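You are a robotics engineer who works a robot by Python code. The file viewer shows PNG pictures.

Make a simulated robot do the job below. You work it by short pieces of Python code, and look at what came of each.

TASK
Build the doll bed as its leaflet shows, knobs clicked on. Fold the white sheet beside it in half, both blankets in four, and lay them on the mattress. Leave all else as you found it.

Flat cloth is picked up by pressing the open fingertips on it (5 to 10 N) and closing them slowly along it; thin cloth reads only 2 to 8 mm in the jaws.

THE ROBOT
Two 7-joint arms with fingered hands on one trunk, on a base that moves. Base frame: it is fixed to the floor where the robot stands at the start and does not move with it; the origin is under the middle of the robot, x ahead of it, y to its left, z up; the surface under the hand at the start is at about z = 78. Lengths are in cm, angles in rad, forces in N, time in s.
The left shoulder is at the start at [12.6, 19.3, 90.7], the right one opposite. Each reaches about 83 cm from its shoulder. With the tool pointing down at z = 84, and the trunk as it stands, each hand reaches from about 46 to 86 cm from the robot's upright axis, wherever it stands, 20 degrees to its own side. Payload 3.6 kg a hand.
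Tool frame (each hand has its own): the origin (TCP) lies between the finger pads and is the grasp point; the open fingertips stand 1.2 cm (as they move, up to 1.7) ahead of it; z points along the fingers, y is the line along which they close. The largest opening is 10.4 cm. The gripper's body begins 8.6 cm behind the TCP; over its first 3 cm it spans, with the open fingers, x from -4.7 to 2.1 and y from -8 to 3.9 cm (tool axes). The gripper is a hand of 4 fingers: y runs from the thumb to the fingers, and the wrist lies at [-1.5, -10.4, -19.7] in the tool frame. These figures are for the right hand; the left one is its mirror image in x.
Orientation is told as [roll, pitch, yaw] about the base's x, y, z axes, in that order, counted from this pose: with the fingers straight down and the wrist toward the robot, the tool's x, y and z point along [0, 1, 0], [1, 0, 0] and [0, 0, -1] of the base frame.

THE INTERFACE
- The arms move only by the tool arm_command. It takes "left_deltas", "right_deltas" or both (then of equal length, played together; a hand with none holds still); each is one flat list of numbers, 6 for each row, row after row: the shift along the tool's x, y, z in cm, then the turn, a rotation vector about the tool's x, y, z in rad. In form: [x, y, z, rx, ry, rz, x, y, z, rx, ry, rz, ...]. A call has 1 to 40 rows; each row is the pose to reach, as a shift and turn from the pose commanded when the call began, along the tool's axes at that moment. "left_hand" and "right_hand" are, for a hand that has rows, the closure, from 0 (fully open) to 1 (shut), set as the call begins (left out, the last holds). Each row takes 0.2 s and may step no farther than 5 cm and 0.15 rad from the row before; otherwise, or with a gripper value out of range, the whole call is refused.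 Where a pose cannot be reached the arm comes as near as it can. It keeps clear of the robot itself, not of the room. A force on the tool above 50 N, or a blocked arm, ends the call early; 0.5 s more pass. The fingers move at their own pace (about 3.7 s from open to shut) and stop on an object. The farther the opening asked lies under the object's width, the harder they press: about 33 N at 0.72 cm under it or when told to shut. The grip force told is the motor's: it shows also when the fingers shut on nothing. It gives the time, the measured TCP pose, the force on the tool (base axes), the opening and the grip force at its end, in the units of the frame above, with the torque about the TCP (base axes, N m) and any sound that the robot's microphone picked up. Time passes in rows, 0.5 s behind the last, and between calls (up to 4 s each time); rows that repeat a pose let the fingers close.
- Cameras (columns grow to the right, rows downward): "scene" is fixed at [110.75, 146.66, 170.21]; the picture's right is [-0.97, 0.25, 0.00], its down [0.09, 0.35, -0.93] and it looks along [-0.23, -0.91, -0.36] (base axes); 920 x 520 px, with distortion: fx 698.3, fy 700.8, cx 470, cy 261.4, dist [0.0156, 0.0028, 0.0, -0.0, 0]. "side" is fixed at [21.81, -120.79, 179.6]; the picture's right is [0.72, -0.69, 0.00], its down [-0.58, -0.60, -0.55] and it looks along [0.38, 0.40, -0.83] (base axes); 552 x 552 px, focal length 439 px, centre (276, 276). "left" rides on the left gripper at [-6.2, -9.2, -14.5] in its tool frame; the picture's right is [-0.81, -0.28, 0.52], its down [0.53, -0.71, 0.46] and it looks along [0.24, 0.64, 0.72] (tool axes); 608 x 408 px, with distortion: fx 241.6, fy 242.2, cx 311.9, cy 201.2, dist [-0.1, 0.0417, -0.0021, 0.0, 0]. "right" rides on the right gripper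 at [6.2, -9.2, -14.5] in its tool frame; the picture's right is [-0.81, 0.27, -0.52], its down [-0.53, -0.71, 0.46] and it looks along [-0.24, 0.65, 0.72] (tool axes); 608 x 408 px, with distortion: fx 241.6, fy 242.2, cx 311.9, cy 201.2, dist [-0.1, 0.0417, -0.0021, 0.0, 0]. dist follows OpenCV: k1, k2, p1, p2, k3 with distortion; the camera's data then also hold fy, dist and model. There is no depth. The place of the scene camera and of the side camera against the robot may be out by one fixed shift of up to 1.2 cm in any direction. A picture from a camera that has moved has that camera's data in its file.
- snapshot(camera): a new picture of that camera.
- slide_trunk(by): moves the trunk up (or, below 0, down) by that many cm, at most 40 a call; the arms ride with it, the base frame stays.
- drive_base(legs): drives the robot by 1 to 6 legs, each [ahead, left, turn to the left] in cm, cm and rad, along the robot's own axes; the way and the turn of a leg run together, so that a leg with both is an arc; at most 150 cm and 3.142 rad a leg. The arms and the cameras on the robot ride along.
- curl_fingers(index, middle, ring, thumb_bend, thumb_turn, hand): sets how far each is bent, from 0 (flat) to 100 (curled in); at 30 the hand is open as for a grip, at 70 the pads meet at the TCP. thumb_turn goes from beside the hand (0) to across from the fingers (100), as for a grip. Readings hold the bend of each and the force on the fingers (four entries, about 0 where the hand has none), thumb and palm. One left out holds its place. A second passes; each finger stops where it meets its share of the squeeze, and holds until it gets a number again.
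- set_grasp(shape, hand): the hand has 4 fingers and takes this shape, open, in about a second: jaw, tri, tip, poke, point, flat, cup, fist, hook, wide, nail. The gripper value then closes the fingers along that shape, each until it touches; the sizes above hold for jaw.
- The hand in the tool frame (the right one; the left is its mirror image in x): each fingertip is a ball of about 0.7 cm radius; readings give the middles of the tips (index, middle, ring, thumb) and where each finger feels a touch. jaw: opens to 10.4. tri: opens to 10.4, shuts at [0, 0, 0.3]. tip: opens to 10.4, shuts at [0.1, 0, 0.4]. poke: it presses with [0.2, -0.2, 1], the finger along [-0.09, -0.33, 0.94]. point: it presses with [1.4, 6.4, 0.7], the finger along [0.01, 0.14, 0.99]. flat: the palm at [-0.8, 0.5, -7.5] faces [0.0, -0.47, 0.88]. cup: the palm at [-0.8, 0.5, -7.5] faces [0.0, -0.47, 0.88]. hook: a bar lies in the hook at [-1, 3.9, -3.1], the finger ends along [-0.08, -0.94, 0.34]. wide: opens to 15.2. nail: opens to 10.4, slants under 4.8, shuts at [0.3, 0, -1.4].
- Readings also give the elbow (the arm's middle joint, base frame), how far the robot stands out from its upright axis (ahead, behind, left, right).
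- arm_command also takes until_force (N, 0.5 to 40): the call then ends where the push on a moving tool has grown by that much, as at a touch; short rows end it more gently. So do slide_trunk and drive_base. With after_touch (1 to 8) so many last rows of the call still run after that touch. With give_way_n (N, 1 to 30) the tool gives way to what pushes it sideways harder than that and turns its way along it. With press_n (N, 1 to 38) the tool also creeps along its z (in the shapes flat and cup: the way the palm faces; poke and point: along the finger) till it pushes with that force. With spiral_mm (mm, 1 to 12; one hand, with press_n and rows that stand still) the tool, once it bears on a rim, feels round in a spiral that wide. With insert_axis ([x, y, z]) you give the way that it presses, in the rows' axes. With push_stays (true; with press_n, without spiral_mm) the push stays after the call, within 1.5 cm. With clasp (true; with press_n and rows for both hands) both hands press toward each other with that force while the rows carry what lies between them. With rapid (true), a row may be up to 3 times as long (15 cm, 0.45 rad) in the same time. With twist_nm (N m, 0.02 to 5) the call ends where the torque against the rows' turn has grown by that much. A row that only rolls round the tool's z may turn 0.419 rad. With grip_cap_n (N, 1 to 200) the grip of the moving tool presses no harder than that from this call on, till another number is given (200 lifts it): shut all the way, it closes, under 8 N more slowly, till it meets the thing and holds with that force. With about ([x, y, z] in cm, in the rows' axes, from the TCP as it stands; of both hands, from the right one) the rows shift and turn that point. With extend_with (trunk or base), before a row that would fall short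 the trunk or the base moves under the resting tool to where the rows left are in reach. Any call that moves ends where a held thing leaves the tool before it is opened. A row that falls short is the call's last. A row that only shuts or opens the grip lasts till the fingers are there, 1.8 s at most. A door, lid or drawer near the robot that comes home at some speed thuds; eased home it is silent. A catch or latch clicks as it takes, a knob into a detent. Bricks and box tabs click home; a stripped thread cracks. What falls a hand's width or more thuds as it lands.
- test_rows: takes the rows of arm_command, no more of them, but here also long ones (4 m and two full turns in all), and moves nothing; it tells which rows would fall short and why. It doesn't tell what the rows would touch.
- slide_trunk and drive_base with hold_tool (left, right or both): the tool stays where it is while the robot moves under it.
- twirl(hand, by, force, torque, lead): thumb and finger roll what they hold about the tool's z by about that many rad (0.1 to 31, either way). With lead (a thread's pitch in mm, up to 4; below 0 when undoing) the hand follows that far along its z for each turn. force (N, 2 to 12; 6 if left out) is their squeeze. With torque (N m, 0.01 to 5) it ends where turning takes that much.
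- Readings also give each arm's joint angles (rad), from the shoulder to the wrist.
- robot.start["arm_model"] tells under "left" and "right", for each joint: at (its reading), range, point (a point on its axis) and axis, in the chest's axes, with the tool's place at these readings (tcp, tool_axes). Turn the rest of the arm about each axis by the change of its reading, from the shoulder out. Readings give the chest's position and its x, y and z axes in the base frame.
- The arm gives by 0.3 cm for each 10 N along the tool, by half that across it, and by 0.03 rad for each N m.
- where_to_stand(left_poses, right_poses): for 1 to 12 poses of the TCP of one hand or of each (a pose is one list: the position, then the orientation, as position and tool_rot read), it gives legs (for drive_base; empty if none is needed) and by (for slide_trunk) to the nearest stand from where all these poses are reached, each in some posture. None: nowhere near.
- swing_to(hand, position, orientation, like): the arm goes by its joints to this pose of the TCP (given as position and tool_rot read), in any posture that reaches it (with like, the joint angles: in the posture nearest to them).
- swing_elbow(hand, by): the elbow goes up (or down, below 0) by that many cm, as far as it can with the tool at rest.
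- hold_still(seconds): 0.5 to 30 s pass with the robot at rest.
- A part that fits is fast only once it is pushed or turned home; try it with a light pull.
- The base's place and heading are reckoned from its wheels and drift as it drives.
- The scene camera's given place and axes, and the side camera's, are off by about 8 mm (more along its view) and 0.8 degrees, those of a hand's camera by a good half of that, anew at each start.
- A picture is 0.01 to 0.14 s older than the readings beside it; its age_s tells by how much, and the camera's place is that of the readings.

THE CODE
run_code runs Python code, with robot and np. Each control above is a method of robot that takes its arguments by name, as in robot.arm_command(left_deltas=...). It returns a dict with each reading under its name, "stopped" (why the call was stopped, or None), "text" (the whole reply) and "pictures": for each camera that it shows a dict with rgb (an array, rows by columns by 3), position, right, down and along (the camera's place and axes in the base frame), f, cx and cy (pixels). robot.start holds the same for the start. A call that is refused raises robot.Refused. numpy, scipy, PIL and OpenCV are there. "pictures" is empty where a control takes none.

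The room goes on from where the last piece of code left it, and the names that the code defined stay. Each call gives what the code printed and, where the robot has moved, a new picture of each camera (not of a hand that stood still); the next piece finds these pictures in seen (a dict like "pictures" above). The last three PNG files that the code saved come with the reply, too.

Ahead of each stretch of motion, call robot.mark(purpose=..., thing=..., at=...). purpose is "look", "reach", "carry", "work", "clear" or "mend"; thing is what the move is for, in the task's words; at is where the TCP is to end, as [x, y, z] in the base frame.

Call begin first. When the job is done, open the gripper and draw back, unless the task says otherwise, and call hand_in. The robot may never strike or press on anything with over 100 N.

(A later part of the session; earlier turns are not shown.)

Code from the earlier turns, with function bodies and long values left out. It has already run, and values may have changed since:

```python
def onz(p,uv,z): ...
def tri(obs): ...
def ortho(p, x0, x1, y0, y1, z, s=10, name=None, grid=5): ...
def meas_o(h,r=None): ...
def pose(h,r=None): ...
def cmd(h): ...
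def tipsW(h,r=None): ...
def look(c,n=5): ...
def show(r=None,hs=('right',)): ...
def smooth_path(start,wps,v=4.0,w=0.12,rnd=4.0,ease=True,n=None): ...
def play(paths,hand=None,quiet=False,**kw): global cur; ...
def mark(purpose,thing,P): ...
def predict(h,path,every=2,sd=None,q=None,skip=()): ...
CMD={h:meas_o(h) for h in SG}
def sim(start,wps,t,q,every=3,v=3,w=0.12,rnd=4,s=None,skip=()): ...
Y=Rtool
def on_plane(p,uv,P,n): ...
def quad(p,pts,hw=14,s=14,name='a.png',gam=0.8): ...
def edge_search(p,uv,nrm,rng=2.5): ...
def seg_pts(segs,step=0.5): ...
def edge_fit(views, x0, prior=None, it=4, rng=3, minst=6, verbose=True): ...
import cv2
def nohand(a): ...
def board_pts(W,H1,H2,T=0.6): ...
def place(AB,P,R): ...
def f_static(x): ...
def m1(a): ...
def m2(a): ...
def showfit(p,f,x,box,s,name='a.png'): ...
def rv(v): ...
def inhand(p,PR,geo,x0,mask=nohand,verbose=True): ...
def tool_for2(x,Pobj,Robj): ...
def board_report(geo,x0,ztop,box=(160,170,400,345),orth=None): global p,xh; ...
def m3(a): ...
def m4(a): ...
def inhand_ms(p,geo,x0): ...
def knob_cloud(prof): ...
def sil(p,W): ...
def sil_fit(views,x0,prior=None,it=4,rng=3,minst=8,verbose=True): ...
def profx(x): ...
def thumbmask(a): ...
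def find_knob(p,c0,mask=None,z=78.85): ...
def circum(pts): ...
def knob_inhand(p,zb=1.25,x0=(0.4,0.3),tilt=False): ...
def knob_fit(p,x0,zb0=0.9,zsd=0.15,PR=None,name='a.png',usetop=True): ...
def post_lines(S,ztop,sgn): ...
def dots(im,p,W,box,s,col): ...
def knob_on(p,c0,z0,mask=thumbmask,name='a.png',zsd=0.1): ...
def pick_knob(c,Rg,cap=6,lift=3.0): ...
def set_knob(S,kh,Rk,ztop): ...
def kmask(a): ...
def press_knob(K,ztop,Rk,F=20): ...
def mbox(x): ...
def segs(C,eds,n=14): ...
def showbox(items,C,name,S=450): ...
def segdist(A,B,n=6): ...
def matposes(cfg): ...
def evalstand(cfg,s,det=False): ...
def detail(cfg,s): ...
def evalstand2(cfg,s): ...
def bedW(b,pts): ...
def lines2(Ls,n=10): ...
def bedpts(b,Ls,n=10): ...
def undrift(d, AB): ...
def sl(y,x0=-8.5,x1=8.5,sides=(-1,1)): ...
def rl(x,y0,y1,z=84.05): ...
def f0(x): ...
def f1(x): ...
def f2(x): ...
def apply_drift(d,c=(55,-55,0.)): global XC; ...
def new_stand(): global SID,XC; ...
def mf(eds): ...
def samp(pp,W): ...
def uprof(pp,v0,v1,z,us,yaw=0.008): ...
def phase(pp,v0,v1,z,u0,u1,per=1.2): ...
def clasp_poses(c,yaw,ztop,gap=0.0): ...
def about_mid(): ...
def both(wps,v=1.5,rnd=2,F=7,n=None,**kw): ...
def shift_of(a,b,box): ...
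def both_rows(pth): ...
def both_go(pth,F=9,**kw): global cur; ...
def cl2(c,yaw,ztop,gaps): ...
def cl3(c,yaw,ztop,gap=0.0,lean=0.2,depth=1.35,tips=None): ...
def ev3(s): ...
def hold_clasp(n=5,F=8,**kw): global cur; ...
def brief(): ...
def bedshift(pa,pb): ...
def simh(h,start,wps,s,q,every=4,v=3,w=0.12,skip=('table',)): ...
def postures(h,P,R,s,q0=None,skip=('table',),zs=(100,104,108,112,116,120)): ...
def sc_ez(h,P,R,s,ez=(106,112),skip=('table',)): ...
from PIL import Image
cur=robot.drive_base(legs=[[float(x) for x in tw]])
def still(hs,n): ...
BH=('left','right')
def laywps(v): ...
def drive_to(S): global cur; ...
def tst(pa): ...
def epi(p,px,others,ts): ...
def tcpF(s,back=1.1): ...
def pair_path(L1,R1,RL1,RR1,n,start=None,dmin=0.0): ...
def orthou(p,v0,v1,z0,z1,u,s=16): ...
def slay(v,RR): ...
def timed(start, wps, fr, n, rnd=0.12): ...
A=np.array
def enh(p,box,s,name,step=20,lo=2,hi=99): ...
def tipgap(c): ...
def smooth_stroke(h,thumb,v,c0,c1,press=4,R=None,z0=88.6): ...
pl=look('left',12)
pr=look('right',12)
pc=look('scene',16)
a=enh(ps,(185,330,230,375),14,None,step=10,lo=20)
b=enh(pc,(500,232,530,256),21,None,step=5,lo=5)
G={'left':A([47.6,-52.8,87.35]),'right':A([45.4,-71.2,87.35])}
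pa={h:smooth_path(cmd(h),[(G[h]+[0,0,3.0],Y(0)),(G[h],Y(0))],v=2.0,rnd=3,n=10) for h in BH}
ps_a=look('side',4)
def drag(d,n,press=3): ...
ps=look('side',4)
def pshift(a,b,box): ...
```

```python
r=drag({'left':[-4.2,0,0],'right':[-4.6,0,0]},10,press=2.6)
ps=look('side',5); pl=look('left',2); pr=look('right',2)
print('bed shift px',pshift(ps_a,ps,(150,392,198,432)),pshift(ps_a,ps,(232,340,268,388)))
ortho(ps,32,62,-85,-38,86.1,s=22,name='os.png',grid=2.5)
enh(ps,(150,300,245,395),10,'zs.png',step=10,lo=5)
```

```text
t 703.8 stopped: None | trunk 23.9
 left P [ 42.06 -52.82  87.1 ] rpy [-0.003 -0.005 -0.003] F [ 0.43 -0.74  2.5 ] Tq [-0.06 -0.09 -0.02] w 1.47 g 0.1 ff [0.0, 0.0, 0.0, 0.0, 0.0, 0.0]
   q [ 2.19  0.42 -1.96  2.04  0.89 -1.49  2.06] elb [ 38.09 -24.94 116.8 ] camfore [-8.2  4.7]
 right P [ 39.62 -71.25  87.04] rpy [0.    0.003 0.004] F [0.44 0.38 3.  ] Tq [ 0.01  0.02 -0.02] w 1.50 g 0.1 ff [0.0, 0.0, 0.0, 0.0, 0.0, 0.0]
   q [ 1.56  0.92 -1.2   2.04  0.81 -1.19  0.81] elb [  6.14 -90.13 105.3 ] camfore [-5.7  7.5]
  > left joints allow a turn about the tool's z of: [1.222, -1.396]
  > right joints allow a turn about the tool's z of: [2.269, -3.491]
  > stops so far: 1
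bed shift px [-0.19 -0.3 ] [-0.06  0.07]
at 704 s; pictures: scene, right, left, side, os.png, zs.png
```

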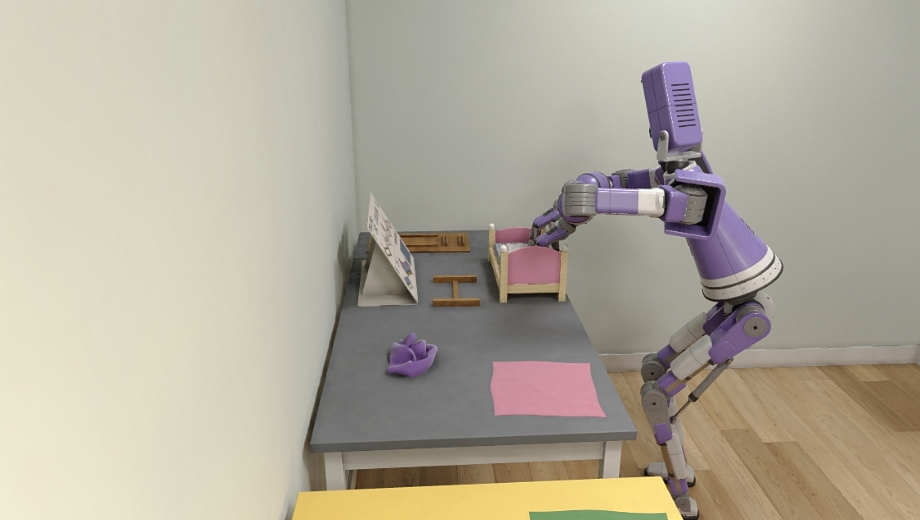

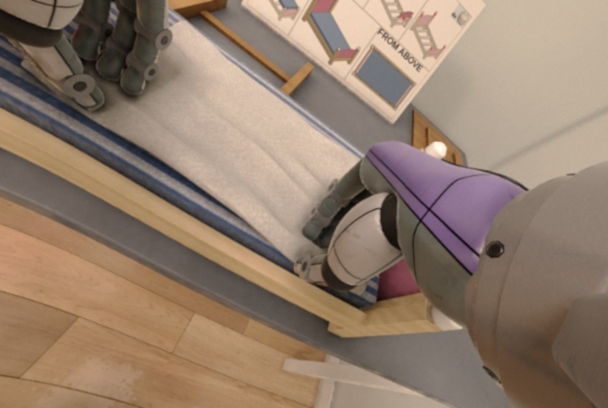

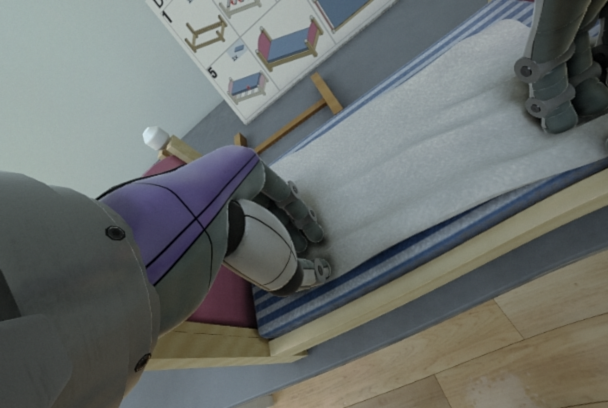

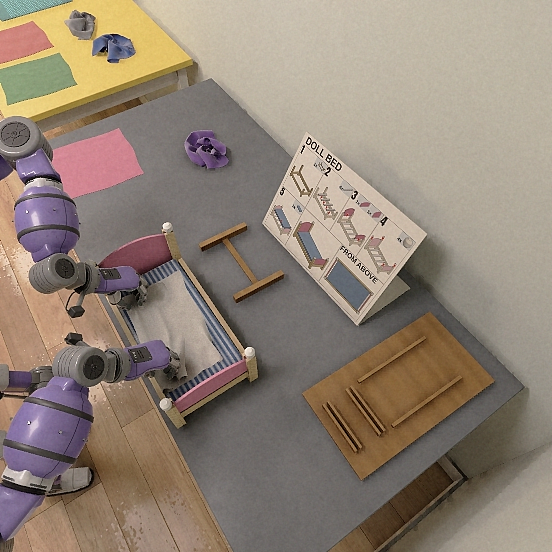

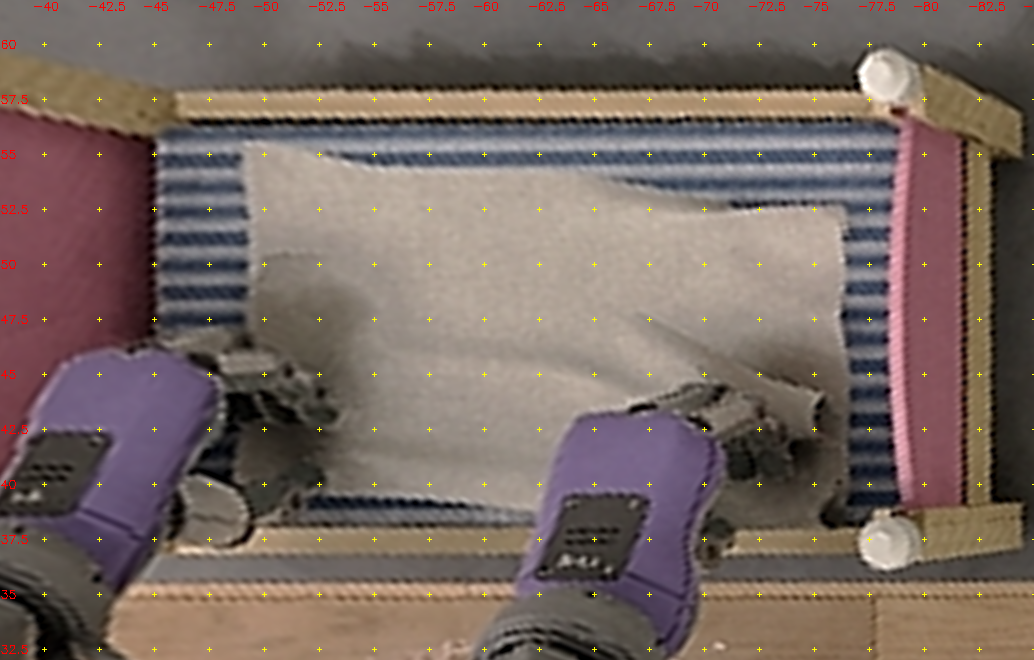

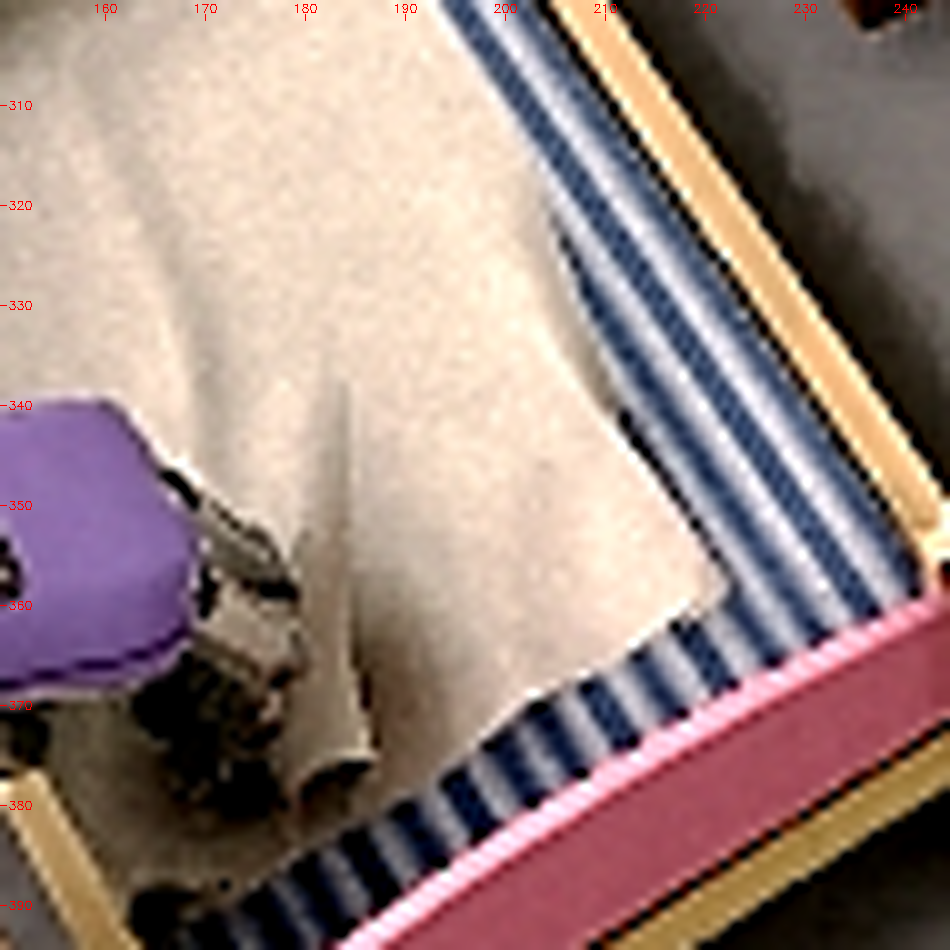

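```python
print(tri([(ps,(187,375)),(look('scene',4),(531,243))]) if False else '')
for px,z in [((187,375),87.0),((179,381),86.4),((183,376.5),87.8),((185,360),86.8),((184,340),86.4)]: print(px,onz(ps,[px],z))
CMD['right']=meas_o('right'); P,R=cmd('right')
T=A([44.2,-73.0,87.65])
p1=smooth_path((P,R),[(P+[0,0,2.2],Y(0))],n=3)
r=play({'right':p1},quiet=True)
p=smooth_path(cmd('right'),[(A([42.0,-72.3,90.6]),Y(0)),(T+[0,0,2.4],Y(0)),(T,Y(0))],v=1.3,rnd=1.5)
r=play({'right':p},{'right':0.68})
ps=look('side',5); pl=look('left',2); pr=look('right',2)
enh(ps,(150,300,245,395),10,'zs.png',step=10,lo=5); enh(pr,(220,150,420,340),5,'zr.png',lo=5); enh(pl,(440,20,608,220),5,'zl.png',lo=5)
```

```text
(187, 375) [[ 44.13 -75.72  87.  ]]
(179, 381) [[ 42.06 -75.71  86.4 ]]
(183, 376.5) [[ 43.23 -75.88  87.8 ]]
(185, 360) [[ 45.39 -72.28  86.8 ]]
(184, 340) [[ 47.49 -67.59  86.4 ]]
t 707.2 stopped: None | trunk 23.9
 right P [ 44.21 -72.97  87.6 ] rpy [0.    0.002 0.   ] F [ 0.12 -0.08  0.7 ] Tq [ 0.02  0.06 -0.01] w 3.30 g 0.1 ff [0.0, 0.0, 0.0, 0.1, 0.1, 0.0]
   q [ 1.6   0.83 -1.17  1.84  0.87 -1.16  0.68] elb [  8.77 -88.88 105.2 ] camfore [-5.   8.1]
  > right joints allow a turn about the tool's z of: [2.967, -2.269]
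  > stops so far: 1
at 707 s; pictures: scene, right, side, zs.png, zr.png, zl.png
```

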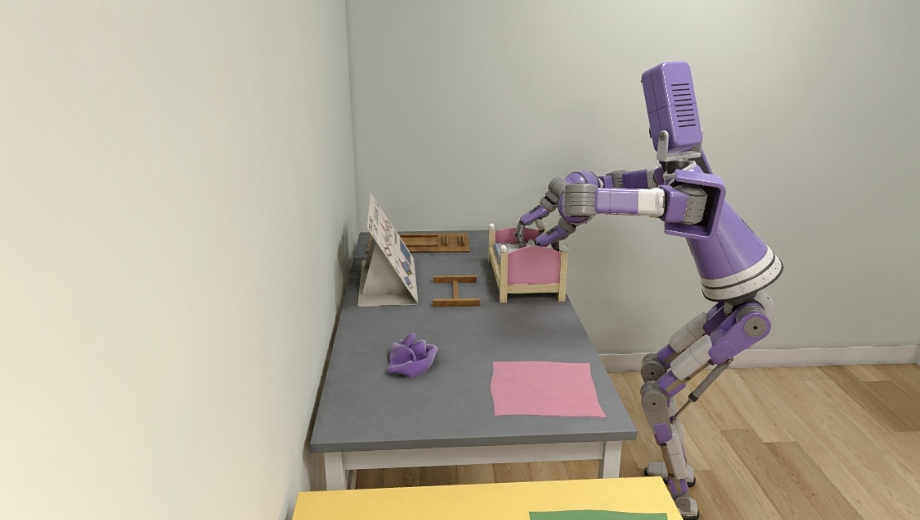

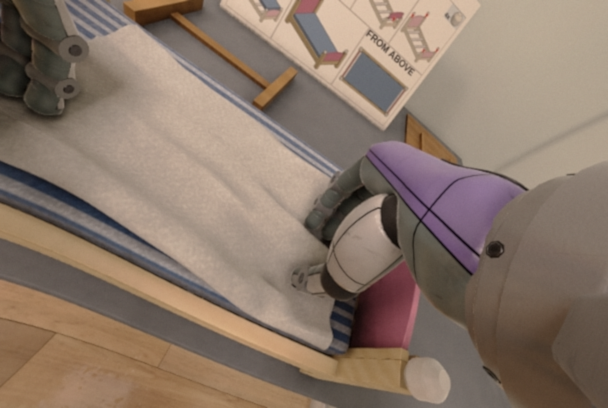

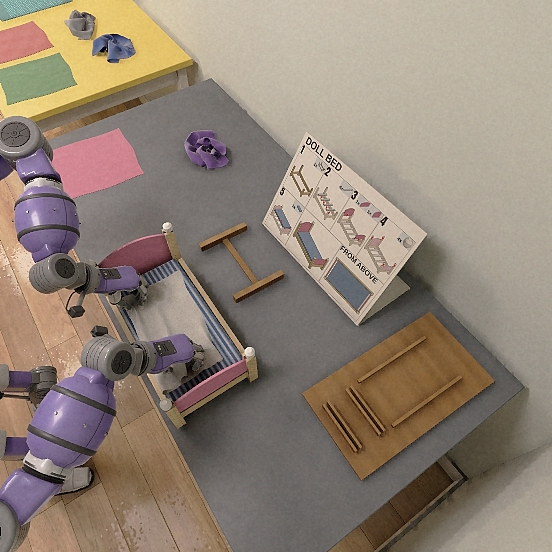

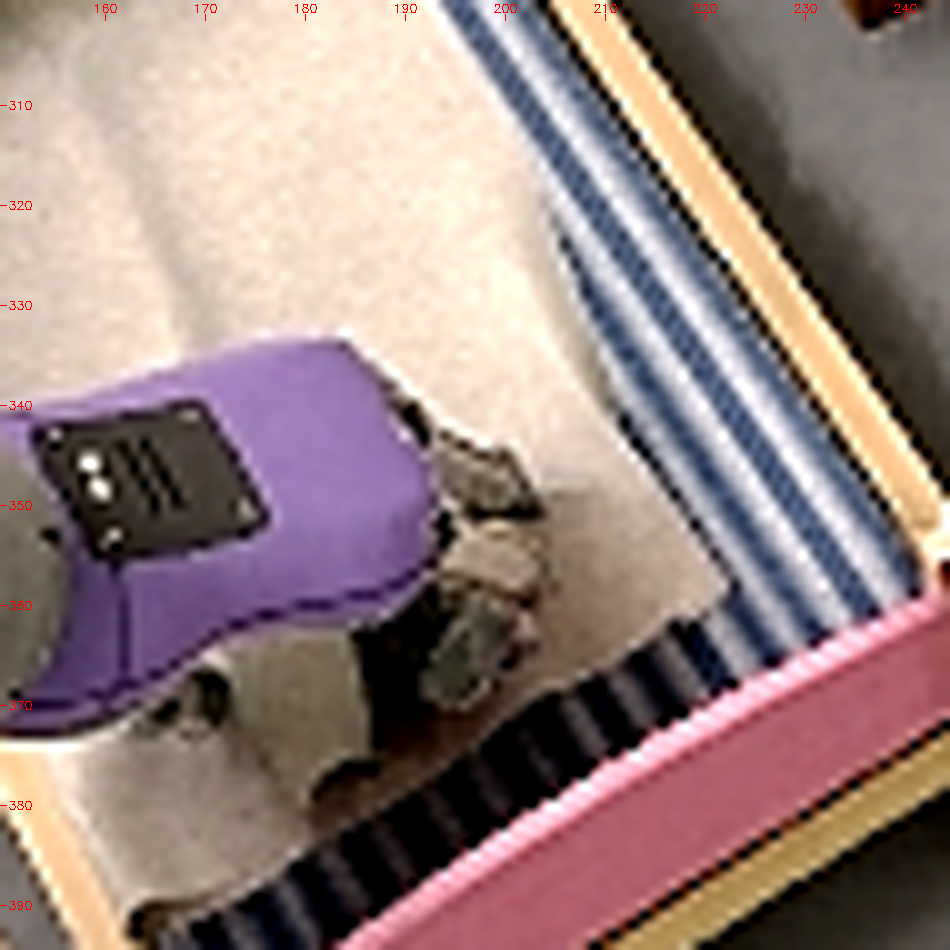

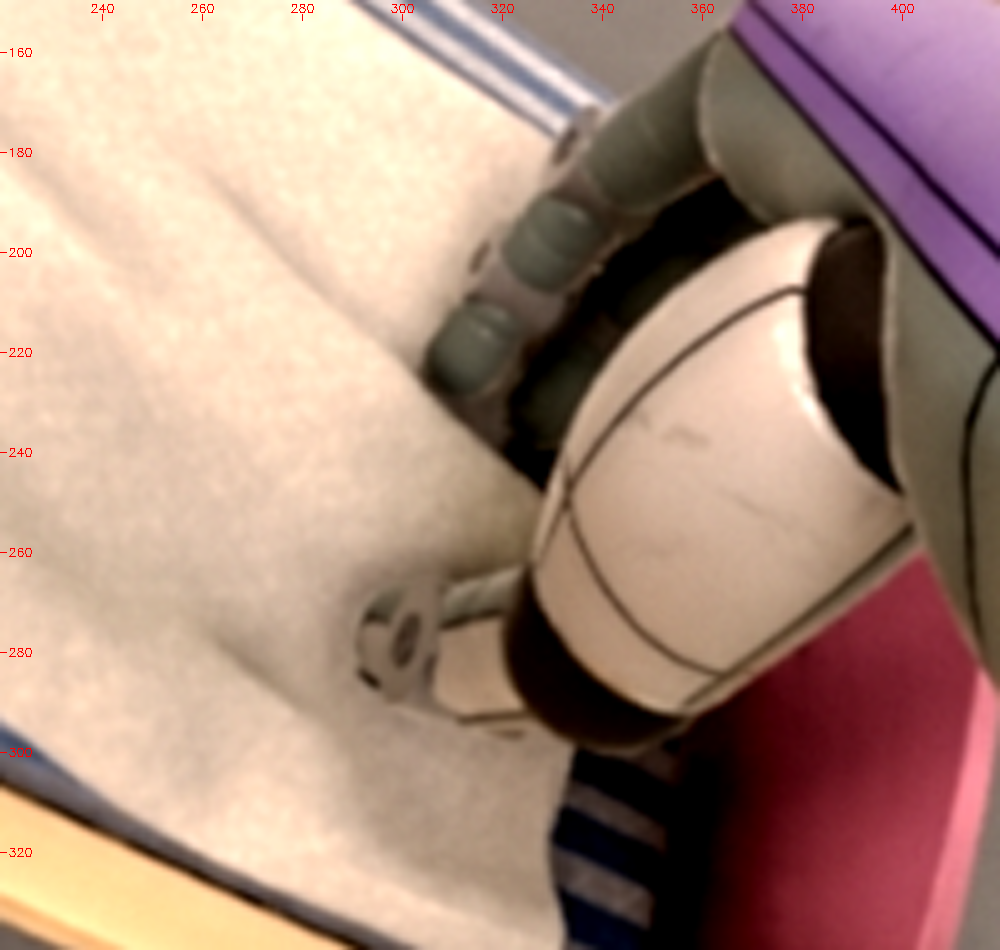

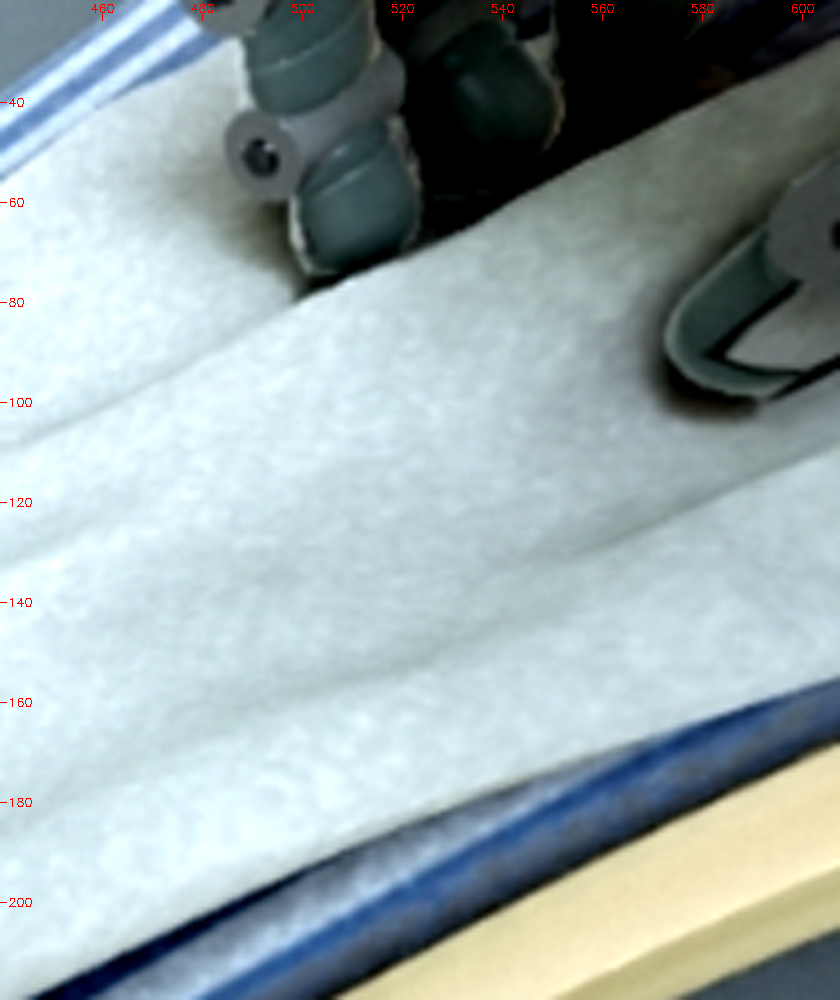

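```python
P,R=cmd('right')
r=play({'right':[(P+A([0,0,-0.15*min(k,2)]),R) for k in range(1,9)]},{'right':1.0},grip_cap_n=10,quiet=True)
print(cur['right_fingertips'],cur['right_force'],cur['stopped'])
p=smooth_path(cmd('right'),[(A([44.2,-72.6,90.0]),Y(0,0.15)),(A([44.5,-72.4,92.6]),Y(0,0.55))],v=1.0,w=0.09,rnd=1.5)
r=play({'right':p})
ps=look('side',1); ps=look('side',4); pl=look('left',2); pr=look('right',2); pc=look('scene',4)
enh(ps,(140,300,245,400),9,'zs.png',step=10,lo=5); enh(pr,(180,170,400,370),5,'zr.png',lo=5); enh(pl,(400,0,608,200),5,'zl.png',lo=5)
```

```text
[[0.64, 0.46, 0.46], [-1.24, 0.33, 0.46], [-2.76, 0.0, 0.03], [-0.01, -0.95, 0.51]] [0.4, -0.4, 3.3] None
t 712.0 stopped: None | trunk 23.9
 right P [ 44.51 -72.43  92.59] rpy [ 0.    -0.548 -0.002] F [-0.16 -0.23  0.7 ] Tq [0.05 0.08 0.06] w 0.00 g 10.7 ff [0.1, 0.0, 0.0, 0.0, 0.0, 0.0]
   q [ 1.32  1.   -1.04  2.14  0.2  -0.83  1.07] elb [  1.77 -90.66 102.9 ] camfore [-7.7  5.6]
  > right joints allow a turn about the tool's z of: [1.396, -0.698]
  > stops so far: 1
at 712 s; pictures: scene, right, left, side, zs.png, zr.png, zl.png
```

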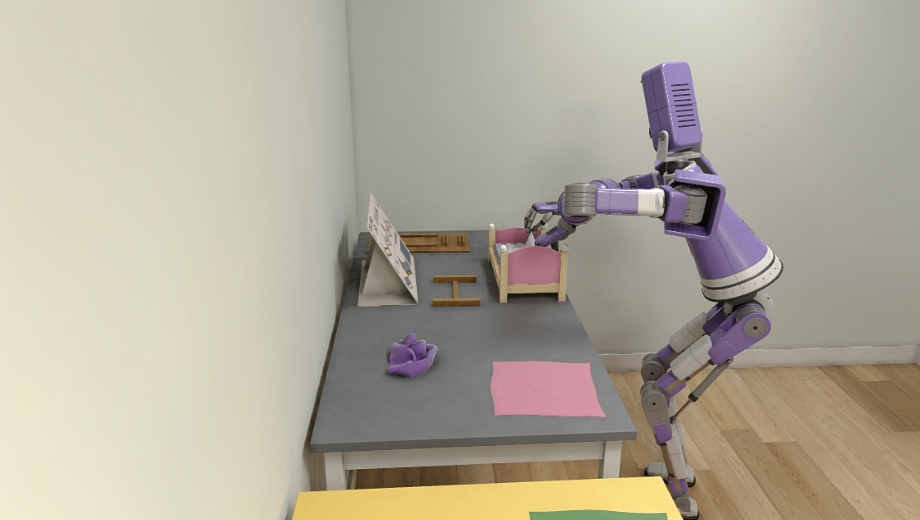

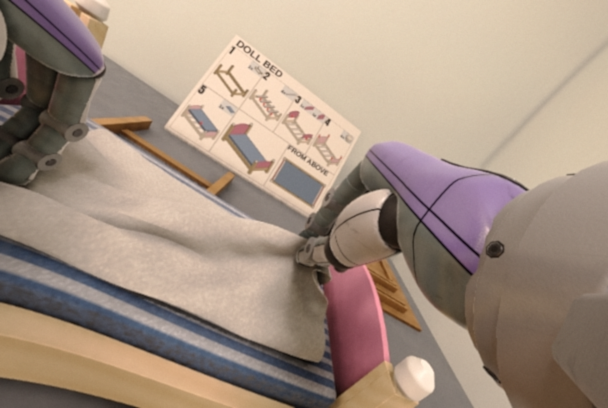

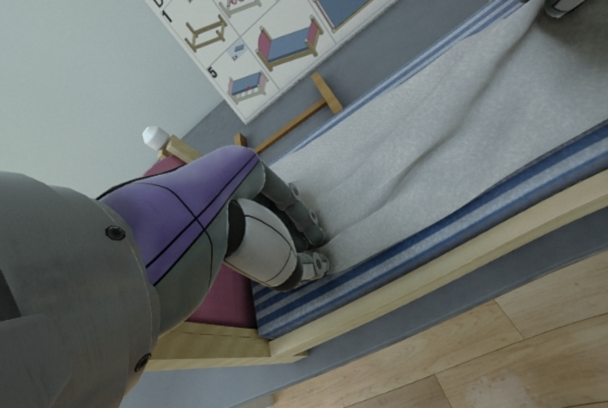

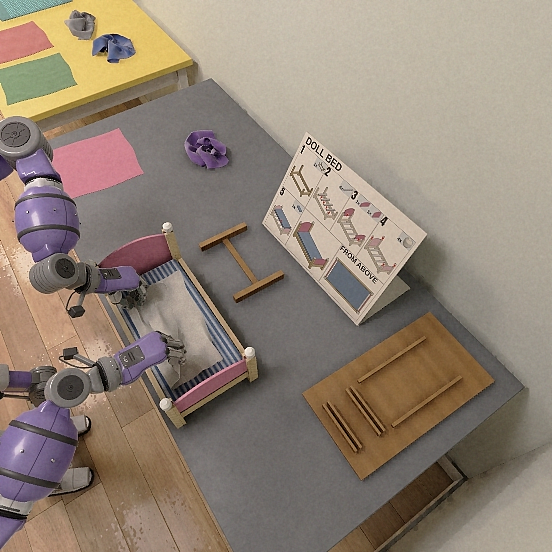

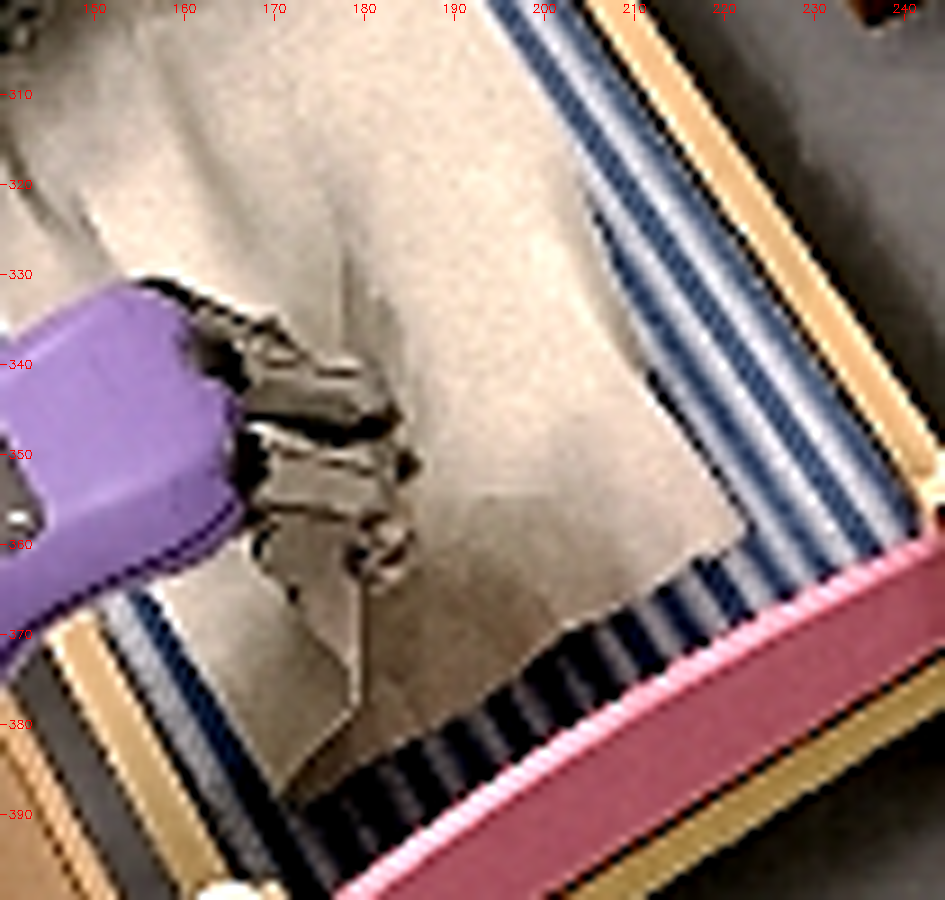

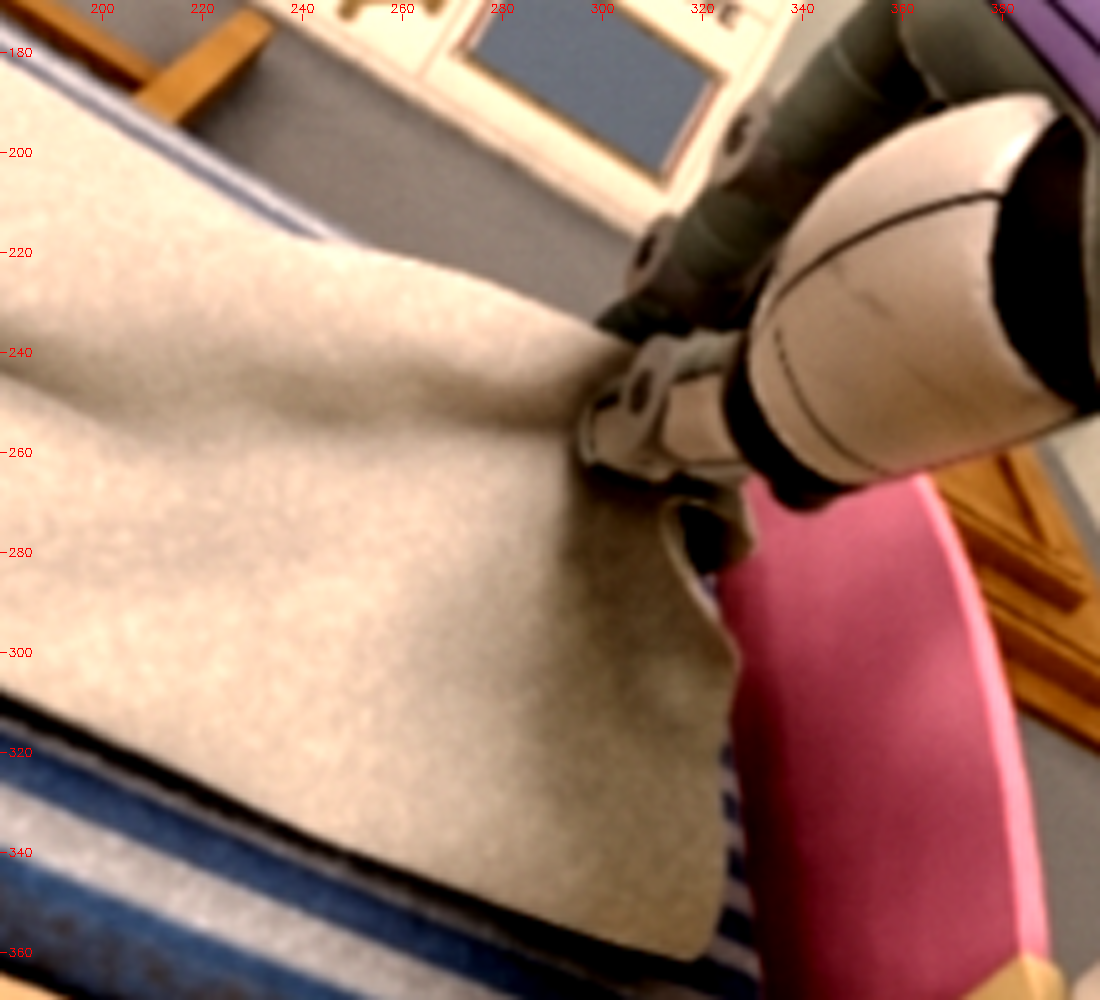

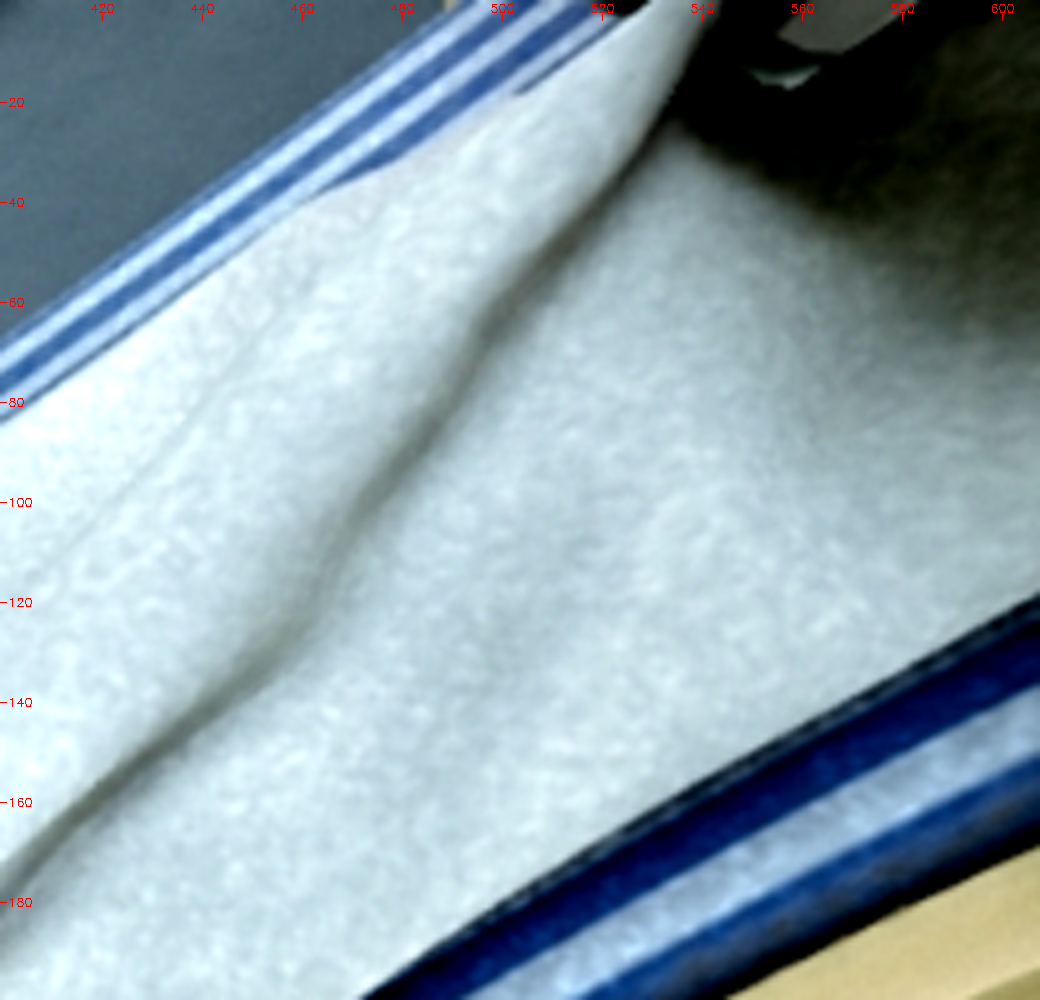

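```python
show(hs=BH); print(cur['left_fingertips'])
a=ortho(ps,36,60,-80,-44,86.1,s=28,grid=2); g=a.astype(float); Image.fromarray(np.clip((g-50)*1.6,0,255).astype(np.uint8)).save('os.png')
enh(pr,(0,60,260,320),4,'zr.png',lo=5); enh(pc,(490,205,560,265),14,'zc.png',step=10,lo=5)
```

```text
t 712.0 stopped: None | trunk 23.9
 left P [ 42.06 -52.77  87.02] rpy [ 0.    -0.002 -0.003] F [-0.36 -0.27  1.5 ] Tq [ 0.02 -0.05  0.02] w 1.05 g 0.7 ff [0.0, 0.1, 0.0, 0.0, 0.0, 0.1]
   q [ 2.19  0.42 -1.96  2.04  0.89 -1.49  2.05] elb [ 38.09 -24.94 116.8 ] camfore [-8.2  4.7]
 right P [ 44.51 -72.43  92.59] rpy [ 0.    -0.548 -0.002] F [-0.16 -0.23  0.7 ] Tq [0.05 0.08 0.06] w 0.00 g 10.7 ff [0.1, 0.0, 0.0, 0.0, 0.0, 0.0]
   q [ 1.32  1.   -1.04  2.14  0.2  -0.83  1.07] elb [  1.77 -90.66 102.9 ] camfore [-7.7  5.6]
  > right joints allow a turn about the tool's z of: [1.396, -0.698]
  > stops so far: 1
[[-0.62, 1.07, 0.34], [1.08, 1.18, 0.32], [2.78, 0.72, 0.1], [-0.01, -1.07, 0.26]]
at 712 s; pictures: os.png, zr.png, zc.png
```

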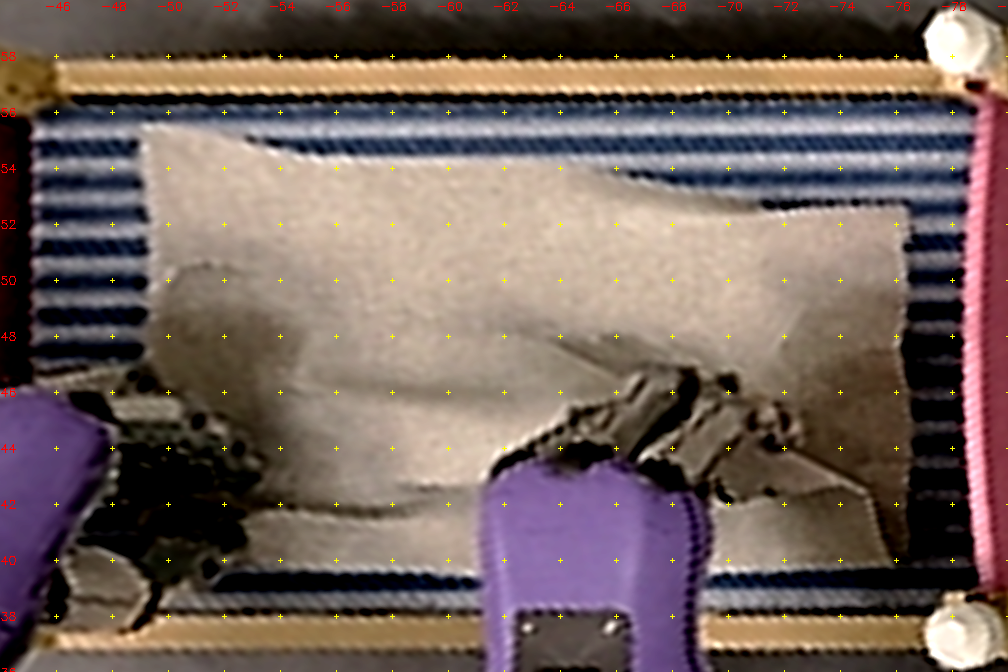

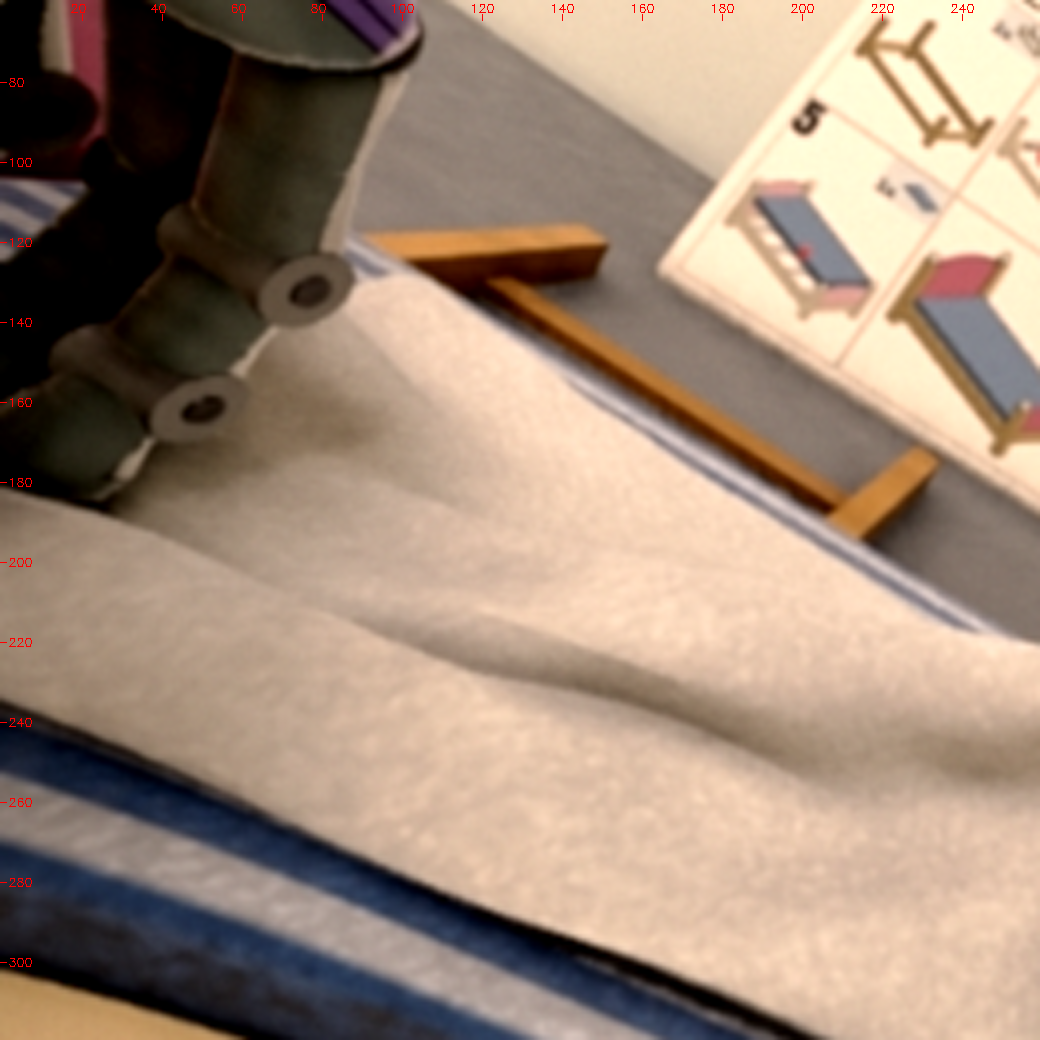

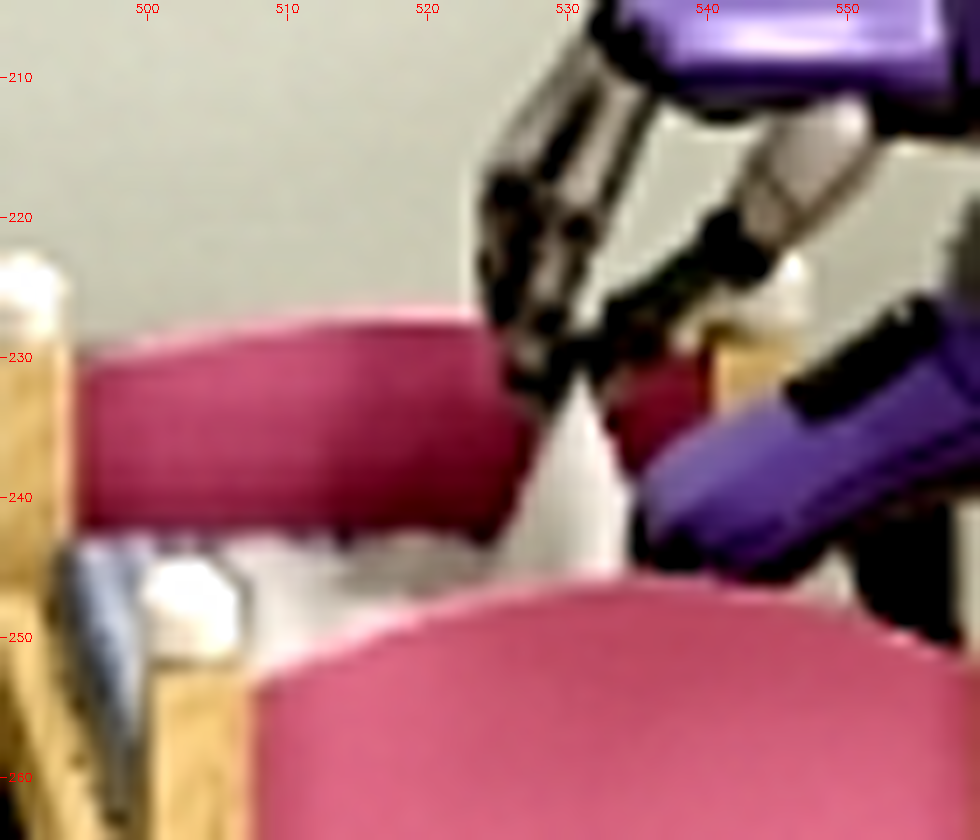

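```python
CMD['left']=meas_o('left'); P,R=cmd('left')
r=play({'left':smooth_path((P,R),[(P+[0,0,2.2],Y(0))],n=3)},quiet=True)
T=A([48.2,-52.5,87.3])
r=play({'left':smooth_path(cmd('left'),[(A([45,-52.6,90.2]),Y(0)),(T+[0,0,2.3],Y(0)),(T,Y(0))],v=1.5,rnd=1.5)},{'left':0.86},quiet=True)
r=play({'left':[cmd('left')]*4},press_n=3,quiet=True); print(pose('left')[0],cur['left_force'])
P,R=cmd('left'); P=P-[0,0,0.08]; n=14
pa={'left':[(P+A([5.1*min(k/10,1),0.3*min(k/10,1),0]),R) for k in range(1,n+1)],
    'right':timed(cmd('right'),[(A([47.9,-73.0,90.3]),Y(0,0.6)),(A([47.8,-73.2,87.8]),Y(0,0.5)),(A([47.6,-73.2,87.35]),Y(0,0.0))],[0.36,0.62,1],n,0.08)}
if tst(pa):
    r=play(pa)
    ps=look('side',4); pl=look('left',2); pr=look('right',2)
    a=ortho(ps,36,60,-80,-44,86.1,s=28,grid=2); g=a.astype(float); Image.fromarray(np.clip((g-50)*1.6,0,255).astype(np.uint8)).save('os.png')
    enh(ps,(150,300,245,395),10,'zs.png',step=10,lo=5)
```

```text
[ 48.27 -52.54  87.09] [-0.2, 0.1, 3.2]
t 719.2 stopped: None | trunk 23.9
 left P [ 53.26 -52.26  87.07] rpy [-0.002 -0.007 -0.003] F [-2.17  0.23  5.1 ] Tq [ 0.   -0.12  0.03] w 1.56 g 0.1 ff [0.0, 0.0, 0.0, 0.1, 0.0, 0.0]
   q [ 2.15  0.46 -1.92  1.68  0.91 -1.27  1.72] elb [ 38.08 -23.63 115.8 ] camfore [-9.1  2.6]
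 right P [ 47.5  -73.18  87.51] rpy [0.002 0.004 0.004] F [ 0.99 -0.44  3.3 ] Tq [0.07 0.03 0.01] w 0.00 g 9.6 ff [0.1, 0.0, 0.0, 0.0, 0.1, 0.0]
   q [ 1.68  0.75 -1.24  1.68  0.92 -1.1   0.64] elb [ 11.34 -87.84 106.  ] camfore [-4.8  8.1]
  > left joints allow a turn about the tool's z of: [1.047, -1.745]
  > right joints allow a turn about the tool's z of: [2.443, -1.745]
  > stops so far: 1
at 719 s; pictures: scene, right, left, side, os.png, zs.png
```

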